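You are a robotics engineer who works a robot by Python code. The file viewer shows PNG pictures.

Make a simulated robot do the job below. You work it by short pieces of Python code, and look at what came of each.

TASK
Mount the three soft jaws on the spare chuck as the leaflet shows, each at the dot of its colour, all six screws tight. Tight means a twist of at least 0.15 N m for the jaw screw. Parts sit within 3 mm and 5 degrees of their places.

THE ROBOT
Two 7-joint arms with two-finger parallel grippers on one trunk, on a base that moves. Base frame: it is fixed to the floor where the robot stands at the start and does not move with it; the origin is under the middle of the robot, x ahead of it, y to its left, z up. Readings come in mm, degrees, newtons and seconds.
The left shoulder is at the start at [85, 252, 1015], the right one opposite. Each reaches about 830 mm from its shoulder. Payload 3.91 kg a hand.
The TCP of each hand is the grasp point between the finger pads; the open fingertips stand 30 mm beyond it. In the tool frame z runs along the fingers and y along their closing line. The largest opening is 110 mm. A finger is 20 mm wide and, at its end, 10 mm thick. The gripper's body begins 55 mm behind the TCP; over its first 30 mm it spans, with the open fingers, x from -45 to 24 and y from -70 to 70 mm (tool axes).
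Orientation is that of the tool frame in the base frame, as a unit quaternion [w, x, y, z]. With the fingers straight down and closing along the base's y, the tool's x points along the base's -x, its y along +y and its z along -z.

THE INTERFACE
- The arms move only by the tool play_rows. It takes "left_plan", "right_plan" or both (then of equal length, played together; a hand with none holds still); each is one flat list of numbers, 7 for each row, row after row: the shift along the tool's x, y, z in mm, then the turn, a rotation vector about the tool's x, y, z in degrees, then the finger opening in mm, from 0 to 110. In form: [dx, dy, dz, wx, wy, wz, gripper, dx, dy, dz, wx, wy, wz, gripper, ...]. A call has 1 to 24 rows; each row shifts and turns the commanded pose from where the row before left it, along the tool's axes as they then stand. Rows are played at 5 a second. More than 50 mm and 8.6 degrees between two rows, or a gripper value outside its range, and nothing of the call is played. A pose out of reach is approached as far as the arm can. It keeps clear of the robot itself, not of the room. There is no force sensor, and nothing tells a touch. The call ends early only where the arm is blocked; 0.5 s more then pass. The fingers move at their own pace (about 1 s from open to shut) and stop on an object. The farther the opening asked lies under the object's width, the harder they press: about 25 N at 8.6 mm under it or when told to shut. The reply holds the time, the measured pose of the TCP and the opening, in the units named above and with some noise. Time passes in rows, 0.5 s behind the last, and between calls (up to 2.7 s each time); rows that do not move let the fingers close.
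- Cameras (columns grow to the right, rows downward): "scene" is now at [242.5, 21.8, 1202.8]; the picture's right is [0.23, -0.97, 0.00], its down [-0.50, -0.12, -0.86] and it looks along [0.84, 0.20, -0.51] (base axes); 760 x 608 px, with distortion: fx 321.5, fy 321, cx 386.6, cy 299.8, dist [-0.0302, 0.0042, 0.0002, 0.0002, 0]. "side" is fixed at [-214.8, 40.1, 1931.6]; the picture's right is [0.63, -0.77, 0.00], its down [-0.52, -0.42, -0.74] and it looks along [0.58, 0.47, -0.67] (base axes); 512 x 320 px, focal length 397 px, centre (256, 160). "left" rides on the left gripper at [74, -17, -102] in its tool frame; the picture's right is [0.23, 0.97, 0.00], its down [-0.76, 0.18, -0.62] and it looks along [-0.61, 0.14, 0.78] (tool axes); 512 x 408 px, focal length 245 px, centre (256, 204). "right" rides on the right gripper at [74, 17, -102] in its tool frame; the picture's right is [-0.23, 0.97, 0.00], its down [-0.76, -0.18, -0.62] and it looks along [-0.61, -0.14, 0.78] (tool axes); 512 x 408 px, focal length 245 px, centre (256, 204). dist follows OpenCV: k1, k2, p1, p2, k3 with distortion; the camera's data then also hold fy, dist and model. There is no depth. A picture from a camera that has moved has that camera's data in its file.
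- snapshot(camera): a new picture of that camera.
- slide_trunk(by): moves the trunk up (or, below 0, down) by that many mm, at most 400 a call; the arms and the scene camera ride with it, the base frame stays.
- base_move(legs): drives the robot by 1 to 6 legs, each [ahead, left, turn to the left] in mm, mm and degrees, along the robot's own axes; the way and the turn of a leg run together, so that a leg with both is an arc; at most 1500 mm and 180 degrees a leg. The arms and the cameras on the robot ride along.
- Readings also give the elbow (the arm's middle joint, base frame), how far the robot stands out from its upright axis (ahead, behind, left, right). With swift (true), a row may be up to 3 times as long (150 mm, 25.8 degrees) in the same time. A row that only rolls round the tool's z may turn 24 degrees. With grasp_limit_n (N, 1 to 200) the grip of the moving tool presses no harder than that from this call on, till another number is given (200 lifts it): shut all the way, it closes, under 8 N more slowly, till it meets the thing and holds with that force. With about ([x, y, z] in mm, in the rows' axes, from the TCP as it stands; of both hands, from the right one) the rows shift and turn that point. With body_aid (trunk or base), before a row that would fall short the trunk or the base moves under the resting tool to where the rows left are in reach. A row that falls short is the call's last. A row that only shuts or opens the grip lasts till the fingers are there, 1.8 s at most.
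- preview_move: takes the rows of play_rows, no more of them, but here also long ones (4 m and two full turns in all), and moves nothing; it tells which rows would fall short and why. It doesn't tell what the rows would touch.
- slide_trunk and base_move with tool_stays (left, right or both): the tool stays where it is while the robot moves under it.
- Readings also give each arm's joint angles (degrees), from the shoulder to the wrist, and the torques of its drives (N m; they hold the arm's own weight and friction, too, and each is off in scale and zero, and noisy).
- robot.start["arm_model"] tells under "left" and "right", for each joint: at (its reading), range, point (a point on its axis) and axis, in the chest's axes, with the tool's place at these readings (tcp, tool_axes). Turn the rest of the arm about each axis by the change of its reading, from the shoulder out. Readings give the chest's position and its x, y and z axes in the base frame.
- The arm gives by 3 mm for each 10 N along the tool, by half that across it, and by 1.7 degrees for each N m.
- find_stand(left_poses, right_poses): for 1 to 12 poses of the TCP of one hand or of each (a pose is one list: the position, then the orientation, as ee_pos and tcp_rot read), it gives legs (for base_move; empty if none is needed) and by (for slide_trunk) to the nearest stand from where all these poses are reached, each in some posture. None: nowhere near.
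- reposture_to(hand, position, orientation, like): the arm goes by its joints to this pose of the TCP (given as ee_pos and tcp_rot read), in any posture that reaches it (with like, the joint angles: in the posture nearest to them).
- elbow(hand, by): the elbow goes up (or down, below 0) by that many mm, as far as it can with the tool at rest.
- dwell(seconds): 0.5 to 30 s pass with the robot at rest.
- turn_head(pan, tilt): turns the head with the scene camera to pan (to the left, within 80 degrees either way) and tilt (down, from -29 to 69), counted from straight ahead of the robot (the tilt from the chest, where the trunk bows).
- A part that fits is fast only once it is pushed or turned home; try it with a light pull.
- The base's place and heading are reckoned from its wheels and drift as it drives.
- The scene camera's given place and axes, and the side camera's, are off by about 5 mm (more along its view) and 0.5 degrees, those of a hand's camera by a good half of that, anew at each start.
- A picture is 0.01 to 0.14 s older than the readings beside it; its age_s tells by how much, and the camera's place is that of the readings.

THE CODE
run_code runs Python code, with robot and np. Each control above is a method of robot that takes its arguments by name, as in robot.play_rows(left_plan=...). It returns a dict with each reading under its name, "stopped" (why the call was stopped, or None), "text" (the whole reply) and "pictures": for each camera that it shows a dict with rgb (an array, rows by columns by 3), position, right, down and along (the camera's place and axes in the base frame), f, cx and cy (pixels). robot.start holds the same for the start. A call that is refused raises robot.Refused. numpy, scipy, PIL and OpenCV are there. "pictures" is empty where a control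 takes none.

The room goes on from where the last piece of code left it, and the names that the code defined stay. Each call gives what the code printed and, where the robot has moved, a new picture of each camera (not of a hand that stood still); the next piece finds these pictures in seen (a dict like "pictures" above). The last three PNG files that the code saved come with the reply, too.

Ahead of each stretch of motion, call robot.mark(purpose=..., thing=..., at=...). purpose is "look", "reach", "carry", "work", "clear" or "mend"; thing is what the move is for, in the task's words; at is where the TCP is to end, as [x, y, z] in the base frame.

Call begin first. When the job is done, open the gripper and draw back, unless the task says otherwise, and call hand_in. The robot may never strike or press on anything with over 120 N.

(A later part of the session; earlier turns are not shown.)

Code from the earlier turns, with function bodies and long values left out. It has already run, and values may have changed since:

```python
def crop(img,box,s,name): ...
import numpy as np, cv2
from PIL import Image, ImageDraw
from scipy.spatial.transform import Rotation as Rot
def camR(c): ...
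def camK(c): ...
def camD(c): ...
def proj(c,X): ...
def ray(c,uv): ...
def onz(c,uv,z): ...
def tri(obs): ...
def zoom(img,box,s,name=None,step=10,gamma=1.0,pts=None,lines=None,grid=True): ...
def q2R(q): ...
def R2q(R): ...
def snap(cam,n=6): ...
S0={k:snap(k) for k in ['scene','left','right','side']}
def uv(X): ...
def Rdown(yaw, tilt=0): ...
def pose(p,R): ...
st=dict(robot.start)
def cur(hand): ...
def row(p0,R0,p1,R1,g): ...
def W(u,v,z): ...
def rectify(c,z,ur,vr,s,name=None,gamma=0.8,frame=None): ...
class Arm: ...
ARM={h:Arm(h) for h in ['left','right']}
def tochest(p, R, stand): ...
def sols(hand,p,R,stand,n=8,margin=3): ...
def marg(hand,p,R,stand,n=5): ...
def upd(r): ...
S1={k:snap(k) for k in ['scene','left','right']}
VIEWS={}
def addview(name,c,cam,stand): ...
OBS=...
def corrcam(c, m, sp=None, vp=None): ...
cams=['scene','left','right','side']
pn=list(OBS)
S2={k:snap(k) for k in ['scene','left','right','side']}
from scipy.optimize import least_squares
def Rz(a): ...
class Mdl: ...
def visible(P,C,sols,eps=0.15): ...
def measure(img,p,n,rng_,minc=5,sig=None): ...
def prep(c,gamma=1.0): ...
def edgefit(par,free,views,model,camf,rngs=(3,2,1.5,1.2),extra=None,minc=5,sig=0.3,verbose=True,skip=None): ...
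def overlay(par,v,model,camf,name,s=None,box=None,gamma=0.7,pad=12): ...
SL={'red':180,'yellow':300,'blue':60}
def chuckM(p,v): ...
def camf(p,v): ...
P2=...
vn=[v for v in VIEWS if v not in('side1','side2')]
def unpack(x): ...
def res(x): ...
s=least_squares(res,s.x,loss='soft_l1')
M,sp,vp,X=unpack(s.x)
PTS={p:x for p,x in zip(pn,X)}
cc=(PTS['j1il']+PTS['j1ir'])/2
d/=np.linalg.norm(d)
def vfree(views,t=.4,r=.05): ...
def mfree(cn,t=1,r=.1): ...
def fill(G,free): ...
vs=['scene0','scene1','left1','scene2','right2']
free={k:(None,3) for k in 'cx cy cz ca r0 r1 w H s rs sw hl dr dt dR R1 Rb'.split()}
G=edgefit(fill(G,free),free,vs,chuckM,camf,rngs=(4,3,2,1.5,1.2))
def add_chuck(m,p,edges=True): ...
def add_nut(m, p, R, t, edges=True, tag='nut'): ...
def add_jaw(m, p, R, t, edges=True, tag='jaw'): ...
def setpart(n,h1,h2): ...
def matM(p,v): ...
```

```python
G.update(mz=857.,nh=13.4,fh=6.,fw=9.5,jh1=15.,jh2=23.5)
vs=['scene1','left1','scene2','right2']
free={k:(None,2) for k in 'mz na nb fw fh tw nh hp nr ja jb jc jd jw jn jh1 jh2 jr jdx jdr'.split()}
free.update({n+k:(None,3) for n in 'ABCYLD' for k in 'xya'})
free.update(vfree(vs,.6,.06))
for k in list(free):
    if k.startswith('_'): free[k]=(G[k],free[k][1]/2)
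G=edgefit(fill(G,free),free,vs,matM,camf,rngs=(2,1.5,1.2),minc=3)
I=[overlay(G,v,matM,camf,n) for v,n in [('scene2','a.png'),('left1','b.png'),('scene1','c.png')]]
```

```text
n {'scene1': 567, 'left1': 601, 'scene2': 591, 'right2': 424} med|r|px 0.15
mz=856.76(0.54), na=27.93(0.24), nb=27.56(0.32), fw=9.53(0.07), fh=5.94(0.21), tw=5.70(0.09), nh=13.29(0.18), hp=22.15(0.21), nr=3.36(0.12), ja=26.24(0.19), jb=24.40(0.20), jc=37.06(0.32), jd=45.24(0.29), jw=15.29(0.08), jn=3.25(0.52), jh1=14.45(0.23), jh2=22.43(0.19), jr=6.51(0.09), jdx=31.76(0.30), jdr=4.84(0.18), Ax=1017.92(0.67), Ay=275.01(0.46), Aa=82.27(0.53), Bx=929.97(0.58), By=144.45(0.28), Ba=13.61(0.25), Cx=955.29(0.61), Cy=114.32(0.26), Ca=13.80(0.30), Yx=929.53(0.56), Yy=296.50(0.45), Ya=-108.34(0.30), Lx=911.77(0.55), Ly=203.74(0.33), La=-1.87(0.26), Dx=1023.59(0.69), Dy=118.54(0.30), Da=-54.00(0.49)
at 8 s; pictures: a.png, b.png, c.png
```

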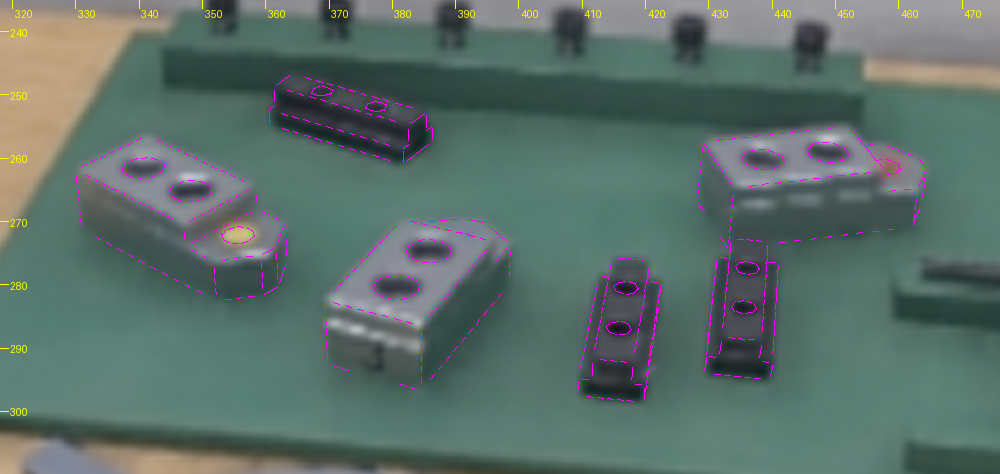

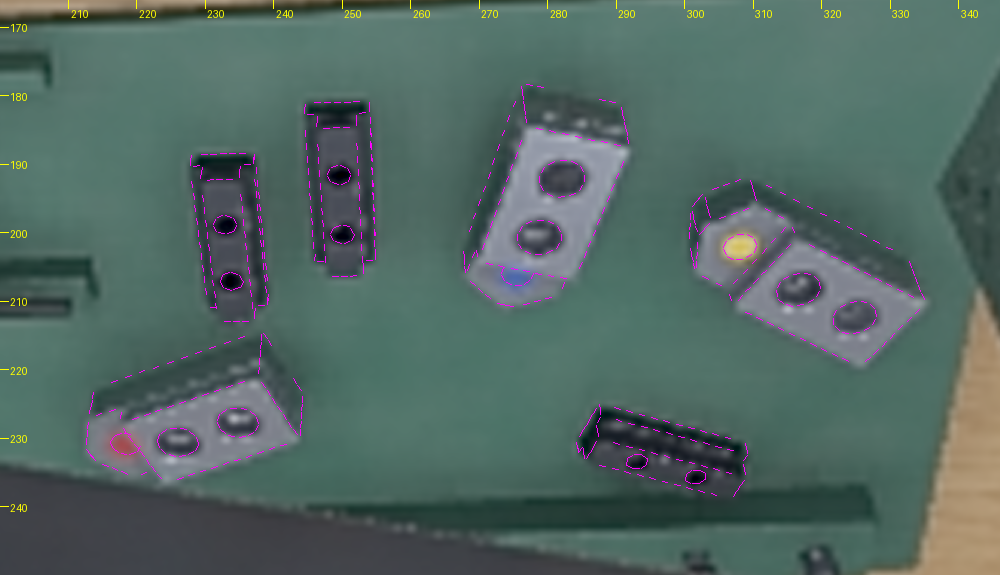

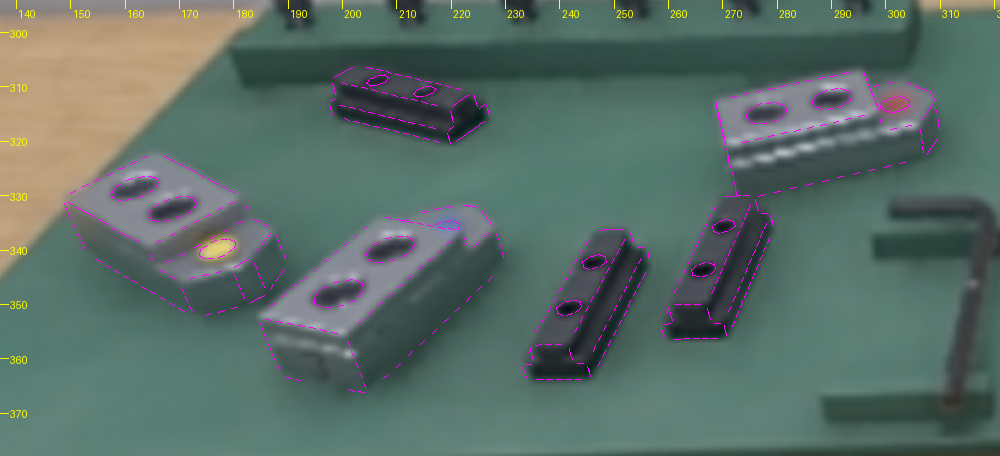

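```python
vs=['scene0','scene1','left1','scene2','right2']
free={k:(None,3) for k in 'cx cy cz ca r0 r1 w H s rs sw hl hf dr dt dR R1 Rb'.split()}; free['dz']=(0.2,.5)
free.update(vfree(vs,.6,.06))
G=edgefit(fill(G,free),free,vs,chuckM,camf,rngs=(1.5,1.2,1.2))
CMD={h:(np.array(st[h+'_ee_pos'],float),q2R(st[h+'_tcp_rot'])) for h in ['left','right']}
CMD['right']=(np.array([505.8,202.35,1133.3]),Rdown(75.55)); CMD['left']=(np.array([118.4,245.95,1172.5]),Rdown(75.6))
GR={'left':110.,'right':110.}
def seg(p0,R0,g0,p1,R1,g1,vmax=45.,wmax=8.2,nmin=1,rv=None):
    rv=Rot.from_matrix(R1@R0.T).as_rotvec() if rv is None else rv
    n=max(nmin,int(np.ceil(np.linalg.norm(p1-p0)/vmax-1e-9)),int(np.ceil(np.degrees(np.linalg.norm(rv))/wmax-1e-9)))
    return [(p0+(p1-p0)*f,Rot.from_rotvec(rv*f).as_matrix()@R0,g0+(g1-g0)*f) for f in np.arange(1,n+1)/n]
def bez(hand,pts,R1,g1=None,n=None,turn=None,rw=(0,1),gw=(0,1),start=None,vmax=46.,wmax=8.3):
    """smooth path along a Bezier curve through control points; turn: yaw change in degrees (picks the way round)"""
    from math import comb
    p0,R0=CMD[hand] if start is None else start[:2]; g0=GR[hand] if start is None else start[2]; g1=g0 if g1 is None else g1
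    C=np.array([p0]+[np.array(p,float) for p in pts]); k=len(C)-1
    t=np.linspace(0,1,400); B=sum(comb(k,i)*(t**i*(1-t)**(k-i))[:,None]*C[i] for i in range(k+1))
    L=np.r_[0,np.cumsum(np.linalg.norm(np.diff(B,axis=0),axis=1))]
    turn=0. if turn is None else turn
    rest=Rot.from_matrix((Rz(turn)@R0).T@R1).as_rotvec()
    for n in range(n or 1,200):
        f=np.arange(1,n+1)/n; e=np.where(f>0,f,0); s=0.6*f+0.4*(f*f*(3-2*f)) if n>3 else f
        P=np.stack([np.interp(s*L[-1],L,B[:,j]) for j in range(3)],1) if L[-1]>1e-6 else np.tile(p0,(n,1))
        a=np.clip((f-rw[0])/(rw[1]-rw[0]),0,1); b=np.clip((f-gw[0])/(gw[1]-gw[0]),0,1)
        out=[(P[i],Rz(turn*a[i])@R0@Rot.from_rotvec(rest*a[i]).as_matrix(),g0+(g1-g0)*b[i]) for i in range(n)]
        pr=[(p0,R0,g0)]+out
        if all(np.linalg.norm(pr[i+1][0]-pr[i][0])<=vmax and Rot.from_matrix(pr[i].__getitem__(1).T@pr[i+1][1]).magnitude()<=np.radians(wmax) for i in range(n)): return out
def torows(hand,path,start=None):
    p,R=CMD[hand] if start is None else start[:2]; rows=[]
    for p1,R1,g in path: rows.append(row(p,R,p1,R1,np.clip(g,0,110))); p,R=p1,R1
    return rows
def prev(hand,path):
    rows=torows(hand,path); 
    if len(rows)>24:
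        idx=np.unique(np.linspace(0,len(path)-1,24).round().astype(int)); rows=torows(hand,[path[i] for i in idx])
    return robot.preview_move(**{hand+'_plan':[x for r_ in rows for x in r_]})['text']
def report(hand):
    p,R=cur(hand); e=Rot.from_matrix(R@CMD[hand][1].T).as_rotvec(degrees=True)
    print(hand,'t',st['clock'],'pos',p,'err',p-CMD[hand][0],'rot err',e,'gap',st[hand+'_finger_gap'],'\n   q',st[hand+'_joint angles'],'tq',st[hand+'_joint torques'],'elbow uv',uv(np.array(st[hand+'_elbow']))[0],'chest',st['chest position'])
def play(hand,path,**kw):
    for i in range(0,len(path),24):
        part=path[i:i+24]; rows=torows(hand,part)
        r=upd(robot.play_rows(**{hand+'_plan':[x for r_ in rows for x in r_]},**kw))
        CMD[hand]=(np.array(part[-1][0],float),part[-1][1]); GR[hand]=part[-1][2]
        if r['stopped']: print('STOPPED',r['stopped'],r['text']); report(hand); CMD[hand]=cur(hand); return r
    report(hand); return r
def unit(a): return np.array([np.cos(np.radians(a)),np.sin(np.radians(a)),0])
Z=np.array([0,0,1.])
gB=np.array([G['Bx'],G['By'],0])-22.5*unit(G['Ba'])
p1=bez('right',[[640,190,1120],gB+Z*1060,gB+Z*945],Rdown(G['Ba']+180),26,turn=G['Ba']+180-75.55,rw=(0,.9))
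print(len(p1),prev('right',p1))
CC=np.array([G['cx'],G['cy'],0])
for nm,a in SL.items():
    q=CC+unit(G['ca']+a)*140+Z*943
    p2=bez('right',[gB+Z*1000,q+Z*60,q],Rdown(G['ca']+a),start=p1[-1],turn=((G['ca']+a-G['Ba']-180+180)%360-180))
    print(nm,prev('right',p1+p2))
```

```text
n {'scene0': 397, 'scene1': 443, 'left1': 491, 'scene2': 425, 'right2': 454} med|r|px 0.12
cx=709.98(0.53), cy=140.10(0.40), cz=901.48(0.68), ca=15.70(0.04), r0=26.38(0.08), r1=86.55(0.17), w=18.10(0.05), H=22.02(0.10), s=6.01(0.04), rs=38.24(0.13), sw=11.08(0.21), hl=13.09(0.41), hf=3.79(0.24), dr=68.62(0.15), dt=29.26(0.09), dR=5.83(0.05), R1=83.78(0.16), Rb=22.77(0.12), dz=0.22(0.12)
16 right hand would fall short: row 7, 8, 9, 10, 11, 12, 13, 14, 15 (row 7: joint 6, 7 at its end (1 is at the shoulder); short by 17.0 mm and 4.0 degrees; another posture of the arm reaches the last pose; with body_aid the robot looks for a place from which the rows are in reach)
red right hand would fall short: row 7, 8, 9, 10, 11, 12, 13, 14, 15, 16, 17, 18, 19, 20, 21, 22, 23, 24 (row 7: joint 6, 7 at its end (1 is at the shoulder); short by 52.0 mm and 12.0 degrees; another posture of the arm reaches the last pose; with body_aid the robot looks for a place from which the rows are in reach)
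yellow right hand would fall short: row 6, 7, 8, 9, 10, 11, 12, 13, 14, 15, 16, 17, 18, 19, 20, 21, 22, 23 (row 6: joint 6, 7 at its end (1 is at the shoulder); short by 52.0 mm and 12.0 degrees; another posture of the arm reaches the last pose; with body_aid the robot looks for a place from which the rows are in reach)
blue right hand would fall short: row 6, 7, 8, 9, 10, 11, 12, 13, 14, 15, 16, 17, 18, 19, 20 (row 6: joint 6, 7 at its end (1 is at the shoulder); short by 52.0 mm and 12.0 degrees; another posture of the arm reaches the last pose; with body_aid the robot looks for a place from which the rows are in reach)
at 8 s; pictures: scene, side
```

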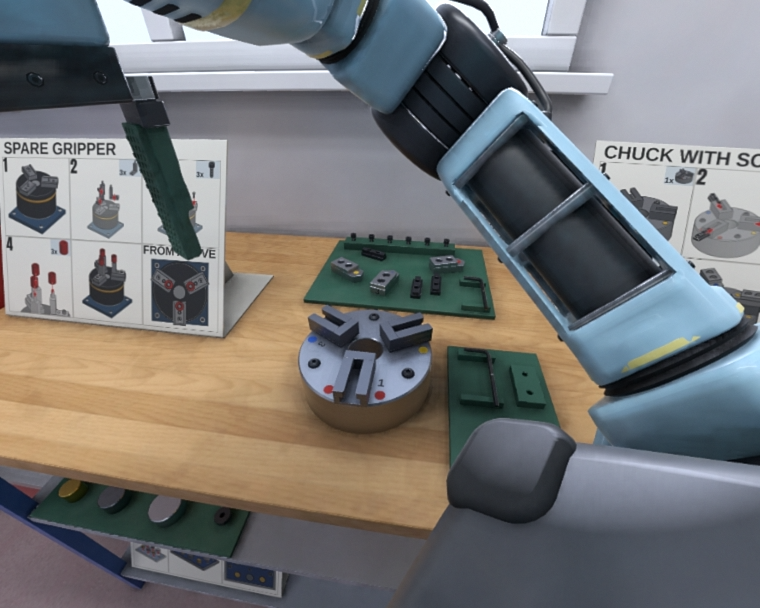

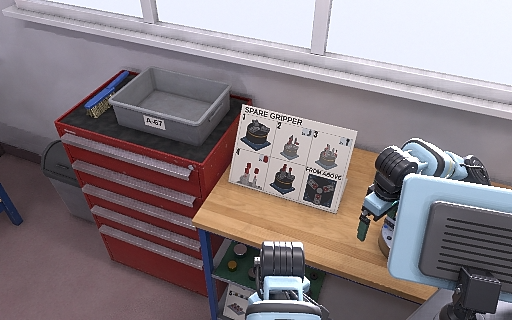

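```python
def chest():
    R=np.array(st['chest axes']).T; u_,_,v_=np.linalg.svd(R); return np.array(st['chest position'],float),u_@v_
def follow(hand,path,q=None,free7=False):
    A=ARM[hand]; pc,Rc=chest(); q=np.array(st[hand+'_joint angles'] if q is None else q,float); out=[]
    lim=A.lim.copy()
    if free7: A.lim[6]=[-720,720]
    for p,R,g in path:
        q,e=A.ik(Rc.T@(p-pc),Rc.T@R,q,margin=1); out.append((q,e,uv(pc+Rc@A.fk(q,True)[2][3])[0]))
    A.lim[:]=lim
    return out
pc,Rc=chest(); print('shoulder',pc+Rc@np.array([20,-252,0]),uv(pc+Rc@np.array([20,-252,0])))
def part(n): return np.array([G[n+'x'],G[n+'y'],0.]),G[n+'a']
tg={n:part(n)[0]+Z*895 for n in 'ABCYLD'}
for nm,a in SL.items():
    tg[nm+'_out']=CC+unit(G['ca']+a)*140+Z*943; tg[nm+'_in']=CC+unit(G['ca']+a)*95+Z*943; tg[nm+'_jaw']=CC+unit(G['ca']+a)*66+Z*965
for k,p in tg.items():
    path=bez('right',[(CMD['right'][0]+p)/2+Z*40,p],Rdown(0),turn=-75.55)
    q,e,el=follow('right',path,free7=True)[-1]; print(k,'yaw0: q',q.round(0),'err %.1f'%e,'elbow',el.round(0))
```

```text
shoulder [ 589.7  -171.12 1015.85] [[ 516.23 -332.46 1015.85]]
A yaw0: q [ 132.   48.  -91.   40.  -91.   97. -113.] err 0.0 elbow [ 837. -243. 1048.]
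B yaw0: q [134.  78. -89.  97. -87. 100. -86.] err 0.0 elbow [ 839. -417. 1032.]
C yaw0: q [134.  83. -89.  97. -88. 100. -90.] err 0.0 elbow [ 831. -443. 1028.]
Y yaw0: q [133.  51. -91.  61. -88.  97. -94.] err 0.0 elbow [ 840. -256. 1047.]
L yaw0: q [134.  68. -90.  89. -87.  98. -84.] err 0.0 elbow [ 849. -359. 1039.]
D yaw0: q [ 136.   80.  -91.   81.  -90.  100. -104.] err 0.0 elbow [ 837. -425. 1032.]
red_out yaw0: q [149.  47. -90. 136. -66.  90. -16.] err 0.0 elbow [ 825. -254. 1118.]
red_in yaw0: q [147.  54. -89. 133. -68.  94. -25.] err 0.0 elbow [ 837. -289. 1098.]
red_jaw yaw0: q [148.  57. -88. 129. -66.  99. -31.] err 0.0 elbow [ 839. -308. 1097.]
yellow_out yaw0: q [143.  90. -84. 129. -74. 108. -62.] err 0.0 elbow [ 816. -480. 1028.]
yellow_in yaw0: q [143.  82. -85. 129. -73. 106. -55.] err 0.0 elbow [ 832. -439. 1042.]
yellow_jaw yaw0: q [146.  76. -85. 126. -71. 107. -51.] err 0.0 elbow [ 840. -406. 1058.]
blue_out yaw0: q [139.  48. -91.  92. -80. 100. -60.] err 0.0 elbow [ 834. -249. 1076.]
blue_in yaw0: q [140.  54. -90. 103. -78. 100. -54.] err 0.0 elbow [ 841. -281. 1074.]
blue_jaw yaw0: q [143.  57. -89. 109. -75. 102. -51.] err 0.0 elbow [ 842. -299. 1082.]
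at 8 s; pictures: none, as the robot has not moved
```

```python
gB=part('B')[0]+22.5*unit(G['Ba'])
robot.mark(purpose='reach',thing='T-nut',at=[float(x) for x in gB+Z*894])
p1=bez('right',[[620,190,1110],[730,170,1030]],Rdown(40),70,turn=40-75.55)
print(len(p1),prev('right',p1))
play('right',p1)
NV=[0]
def look(cam='right',name=None,n=6):
    c=snap(cam,n); NV[0]+=1; name=name or '%s%d'%(cam[0],NV[0]); addview(name,c,cam,STAND[0])
    if cam in('left','right'): VIEWS[name].update(tcp=cur(cam),cmd=CMD[cam],gap=st[cam+'_finger_gap'])
    return name
STAND=[2]
v=look(); print(v); overlay(G,v,chuckM,camf,'a.png')
```

```text
7 every row is in reach
right t 9.8 pos [ 729.6  169.9 1028.8] err [-0.4 -0.1 -1.2] rot err [0.18 0.19 0.13] gap 69.8 
   q [147.8, 58.4, -82.0, 109.0, -68.5, 111.2, -88.9] tq [12.4, -3.95, 7.45, -2.64, 0.02, 0.16, -0.12] elbow uv [ 840.24 -313.2  1097.8 ] chest [341.5, -123.9, 1027.1]
r1
at 10 s; pictures: scene, right, side, a.png
```

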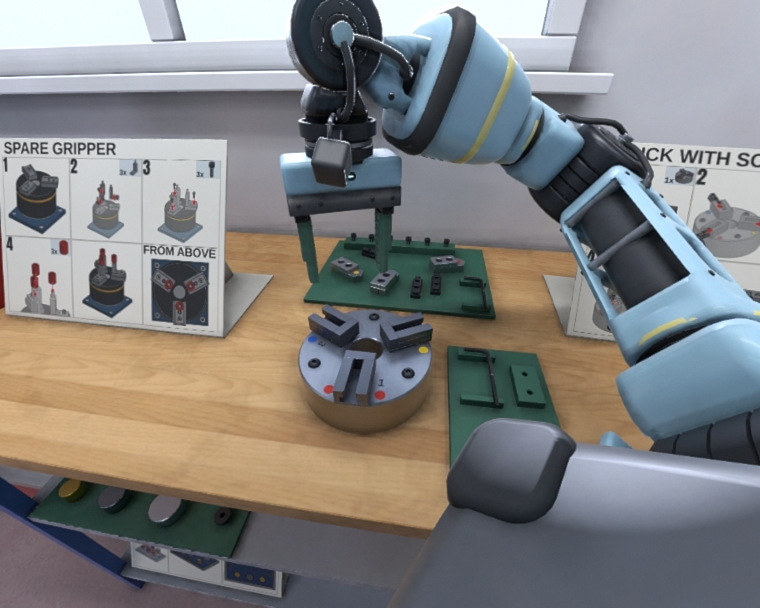

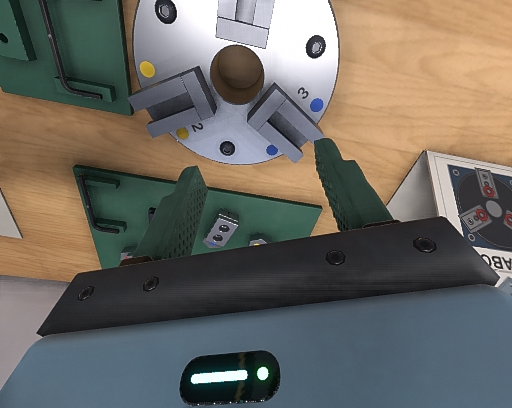

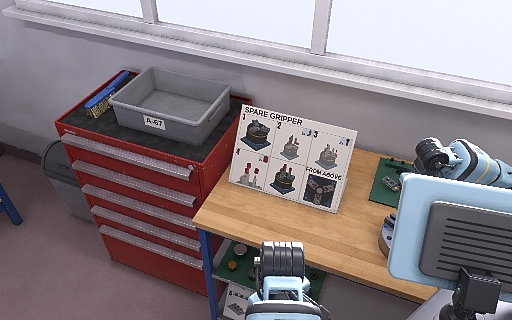

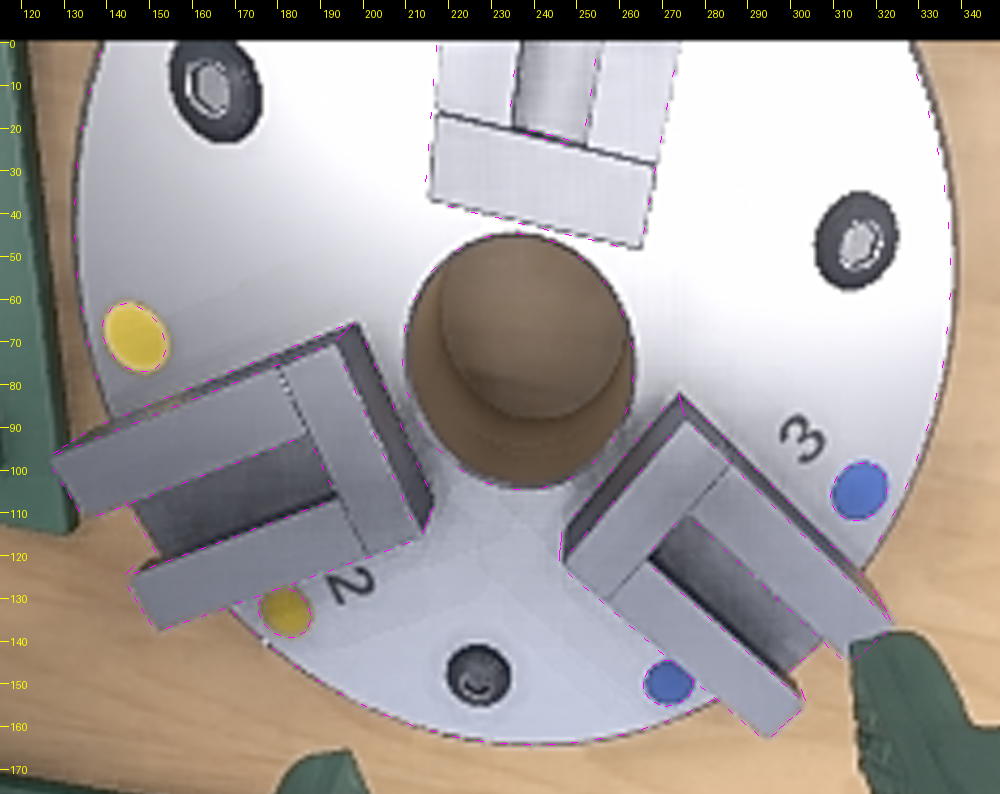

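```python
p1=bez('right',[[860,155,1020],gB+Z*1000,gB+Z*925],Rdown(G['Ba']),28,turn=G['Ba']-40,rw=(0,.8),gw=(0,.8))
print(len(p1),prev('right',p1))
play('right',p1)
v=look(); print(v); overlay(G,v,matM,camf,'a.png',box=(100,0,420,240),s=4)
```

```text
8 every row is in reach
right t 11.9 pos [950.7 149.  923. ] err [-1.14 -0.75 -2.  ] rot err [0.   0.   0.06] gap 28.0 
   q [136.5, 76.5, -87.9, 90.9, -87.0, 103.4, -103.3] tq [11.09, -2.23, 8.51, -0.38, -0.03, 0.0, -0.03] elbow uv [ 841.21 -406.57 1040.6 ] chest [341.5, -125.1, 1027.6]
r2
at 12 s; pictures: scene, right, side, a.png
```

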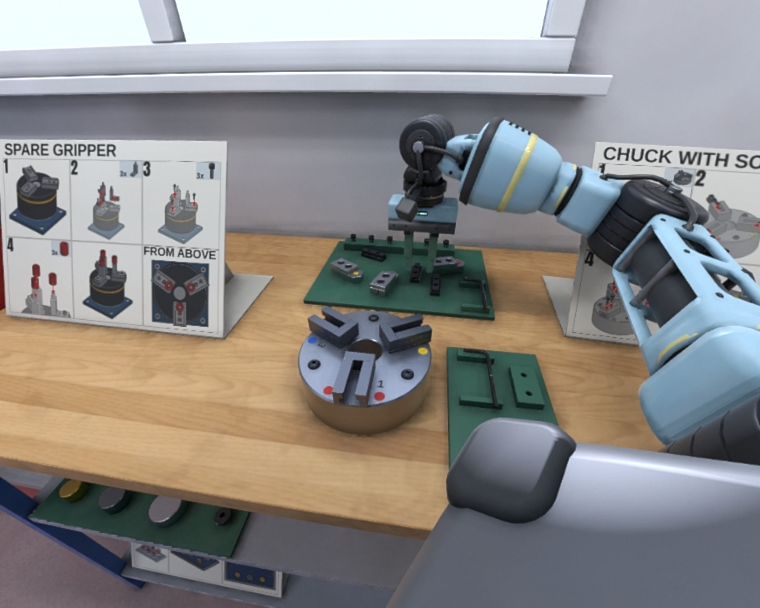

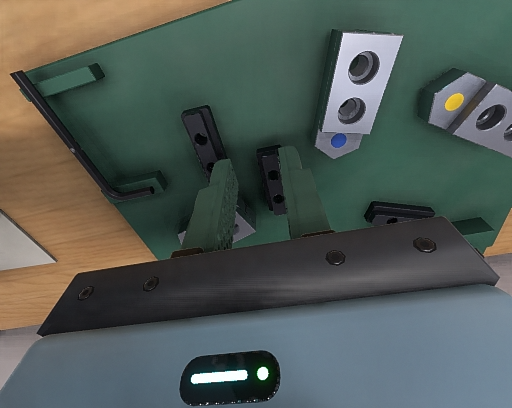

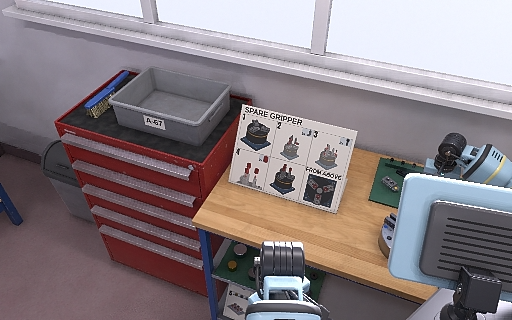

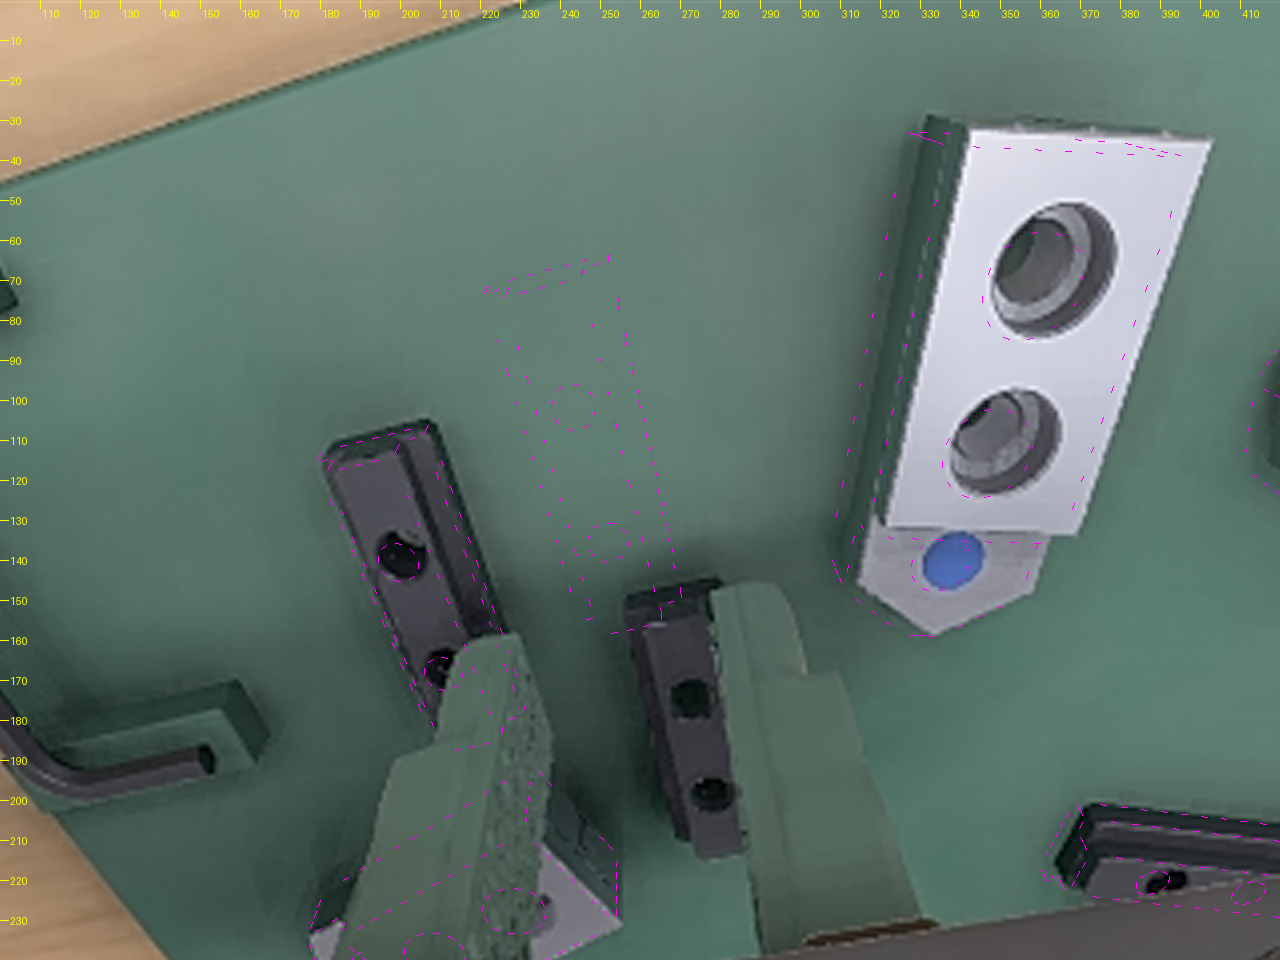

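```python
vs_=look('scene'); print(vs_)
zoom(VIEWS[vs_]['c']['rgb'],(330,226,502,324),7.4,'a.png',gamma=0.7)
zoom(VIEWS['r2']['c']['rgb'],(150,90,320,240),7,'b.png',gamma=0.55)
zoom(VIEWS['r2']['c']['rgb'],(300,15,512,175),6,'c.png',gamma=0.8)
c=camf(G,'r2'); h=onz(c,[(272.5,174.5),(278,198.3)],870); print(h,np.linalg.norm(h[0]-h[1]))
```

```text
s3
[[970.79 162.19 870.  ]
 [992.93 167.69 870.  ]] 22.814597112935786
at 12 s; pictures: a.png, b.png, c.png
```

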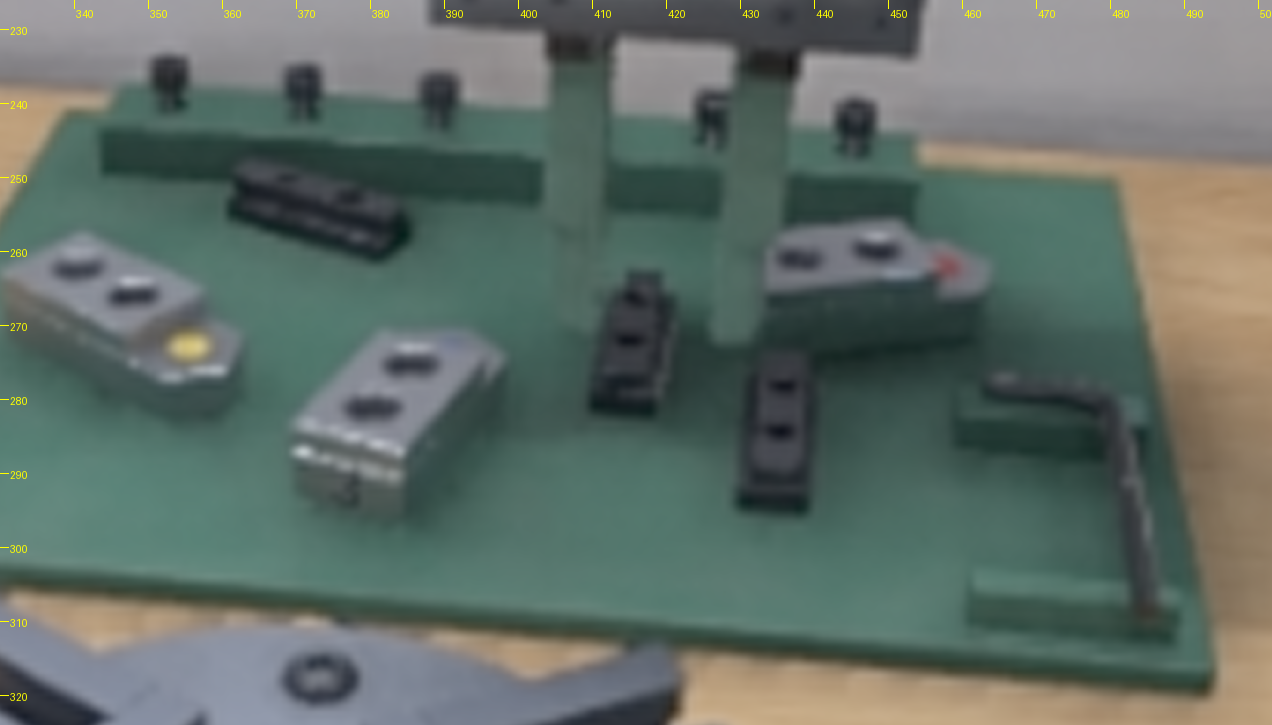

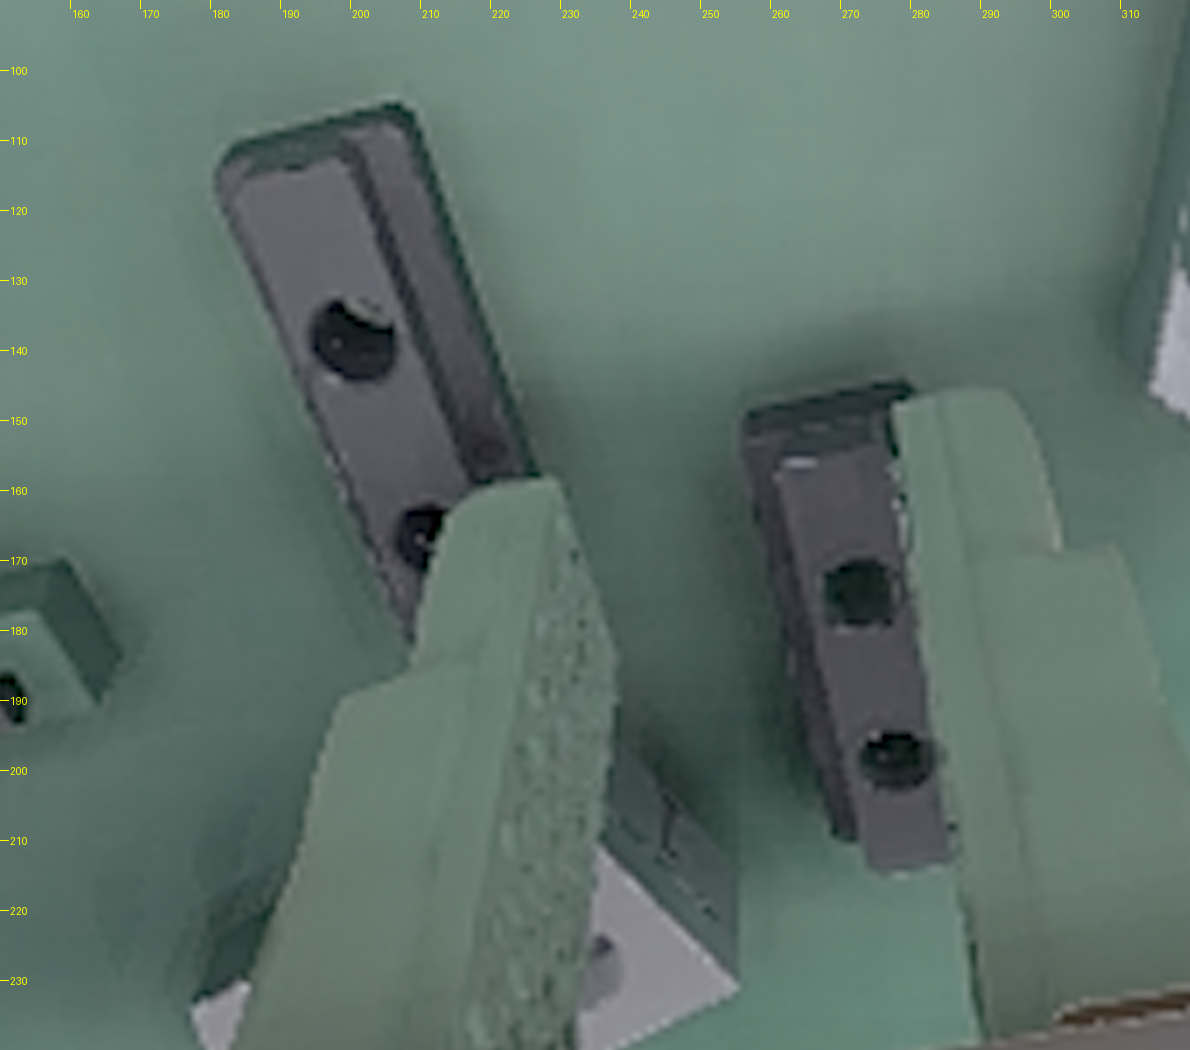

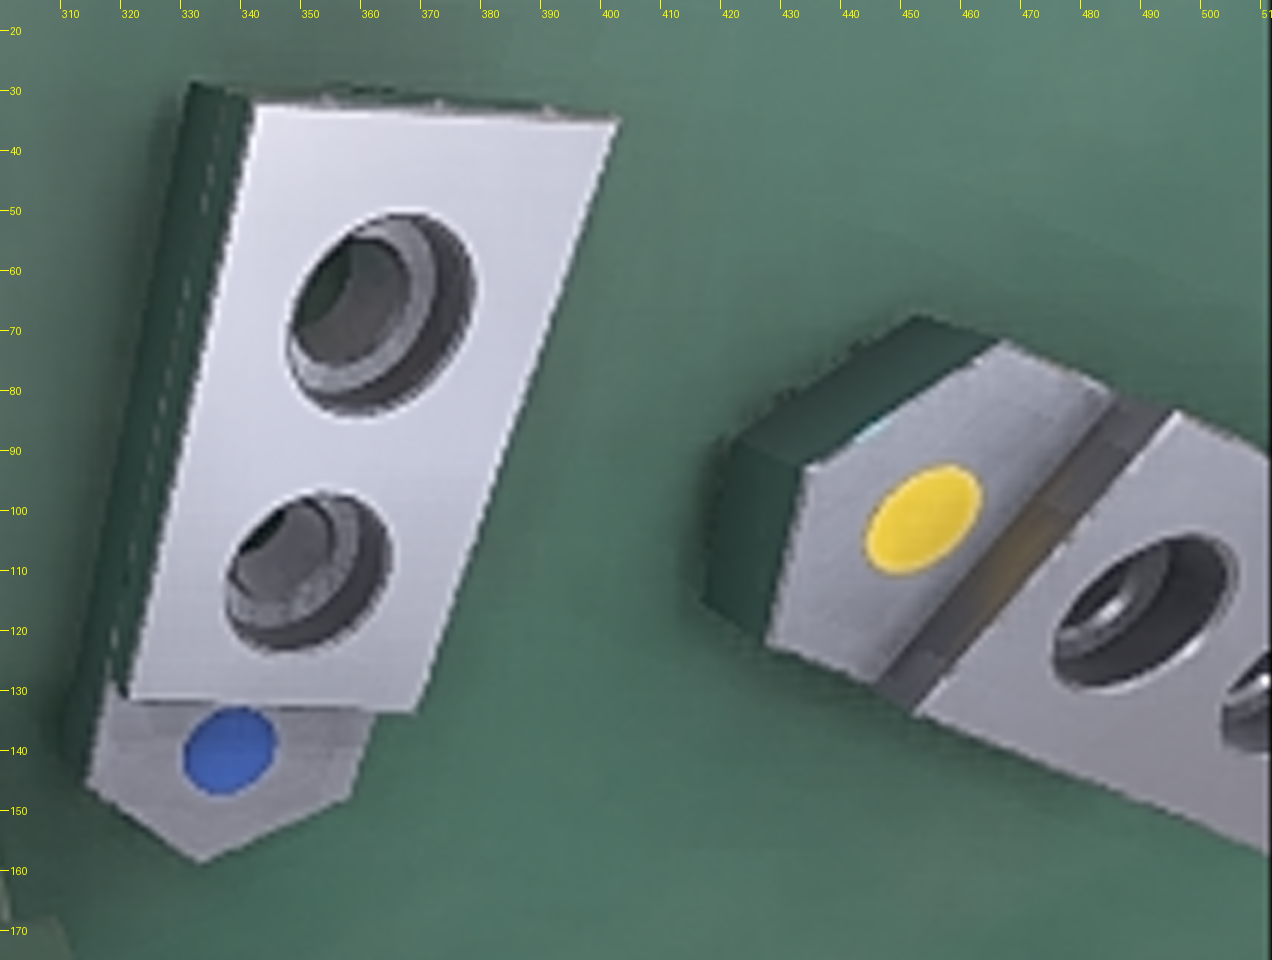

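```python
c=snap('right',16); VIEWS['r2']['c']=c
def tile(ims,name,cols=None):
    cols=cols or len(ims); w=max(i.width for i in ims); h=max(i.height for i in ims); rows=(len(ims)+cols-1)//cols
    T=Image.new('RGB',(w*cols,h*rows))
    for k,i in enumerate(ims): T.paste(i,((k%cols)*w,(k//cols)*h))
    T.save(name)
def zc(img,box,s,lo=0,hi=130,**k): return zoom(np.clip((np.asarray(img,float)-lo)*255/(hi-lo),0,255),box,s,**k)
tile([zc(c['rgb'],(175,98,225,148),12,hi=120),zc(c['rgb'],(250,135,300,185),12,hi=120),zc(c['rgb'],(255,180,305,230),12,hi=120),zc(c['rgb'],(355,190,405,240),12,hi=120)],'a.png',2)
tile([zc(c['rgb'],(395,190,445,240),12,hi=120),zc(c['rgb'],(220,185,270,235),12,hi=120),zc(c['rgb'],(325,10,395,50),8.5,hi=140),zc(S2['right']['rgb'],(5,150,55,200),12,hi=140)],'b.png',2)
tile([zc(S1['scene']['rgb'],(500,230,590,290),10,hi=220),zc(S0['scene']['rgb'],(572,175,632,215),15,hi=220),zc(S2['scene']['rgb'],(690,165,760,245),8,hi=220),zc(S1['scene']['rgb'],(555,200,590,230),20,hi=220)],'c.png',2)
```

```text
at 12 s; pictures: a.png, b.png, c.png
```

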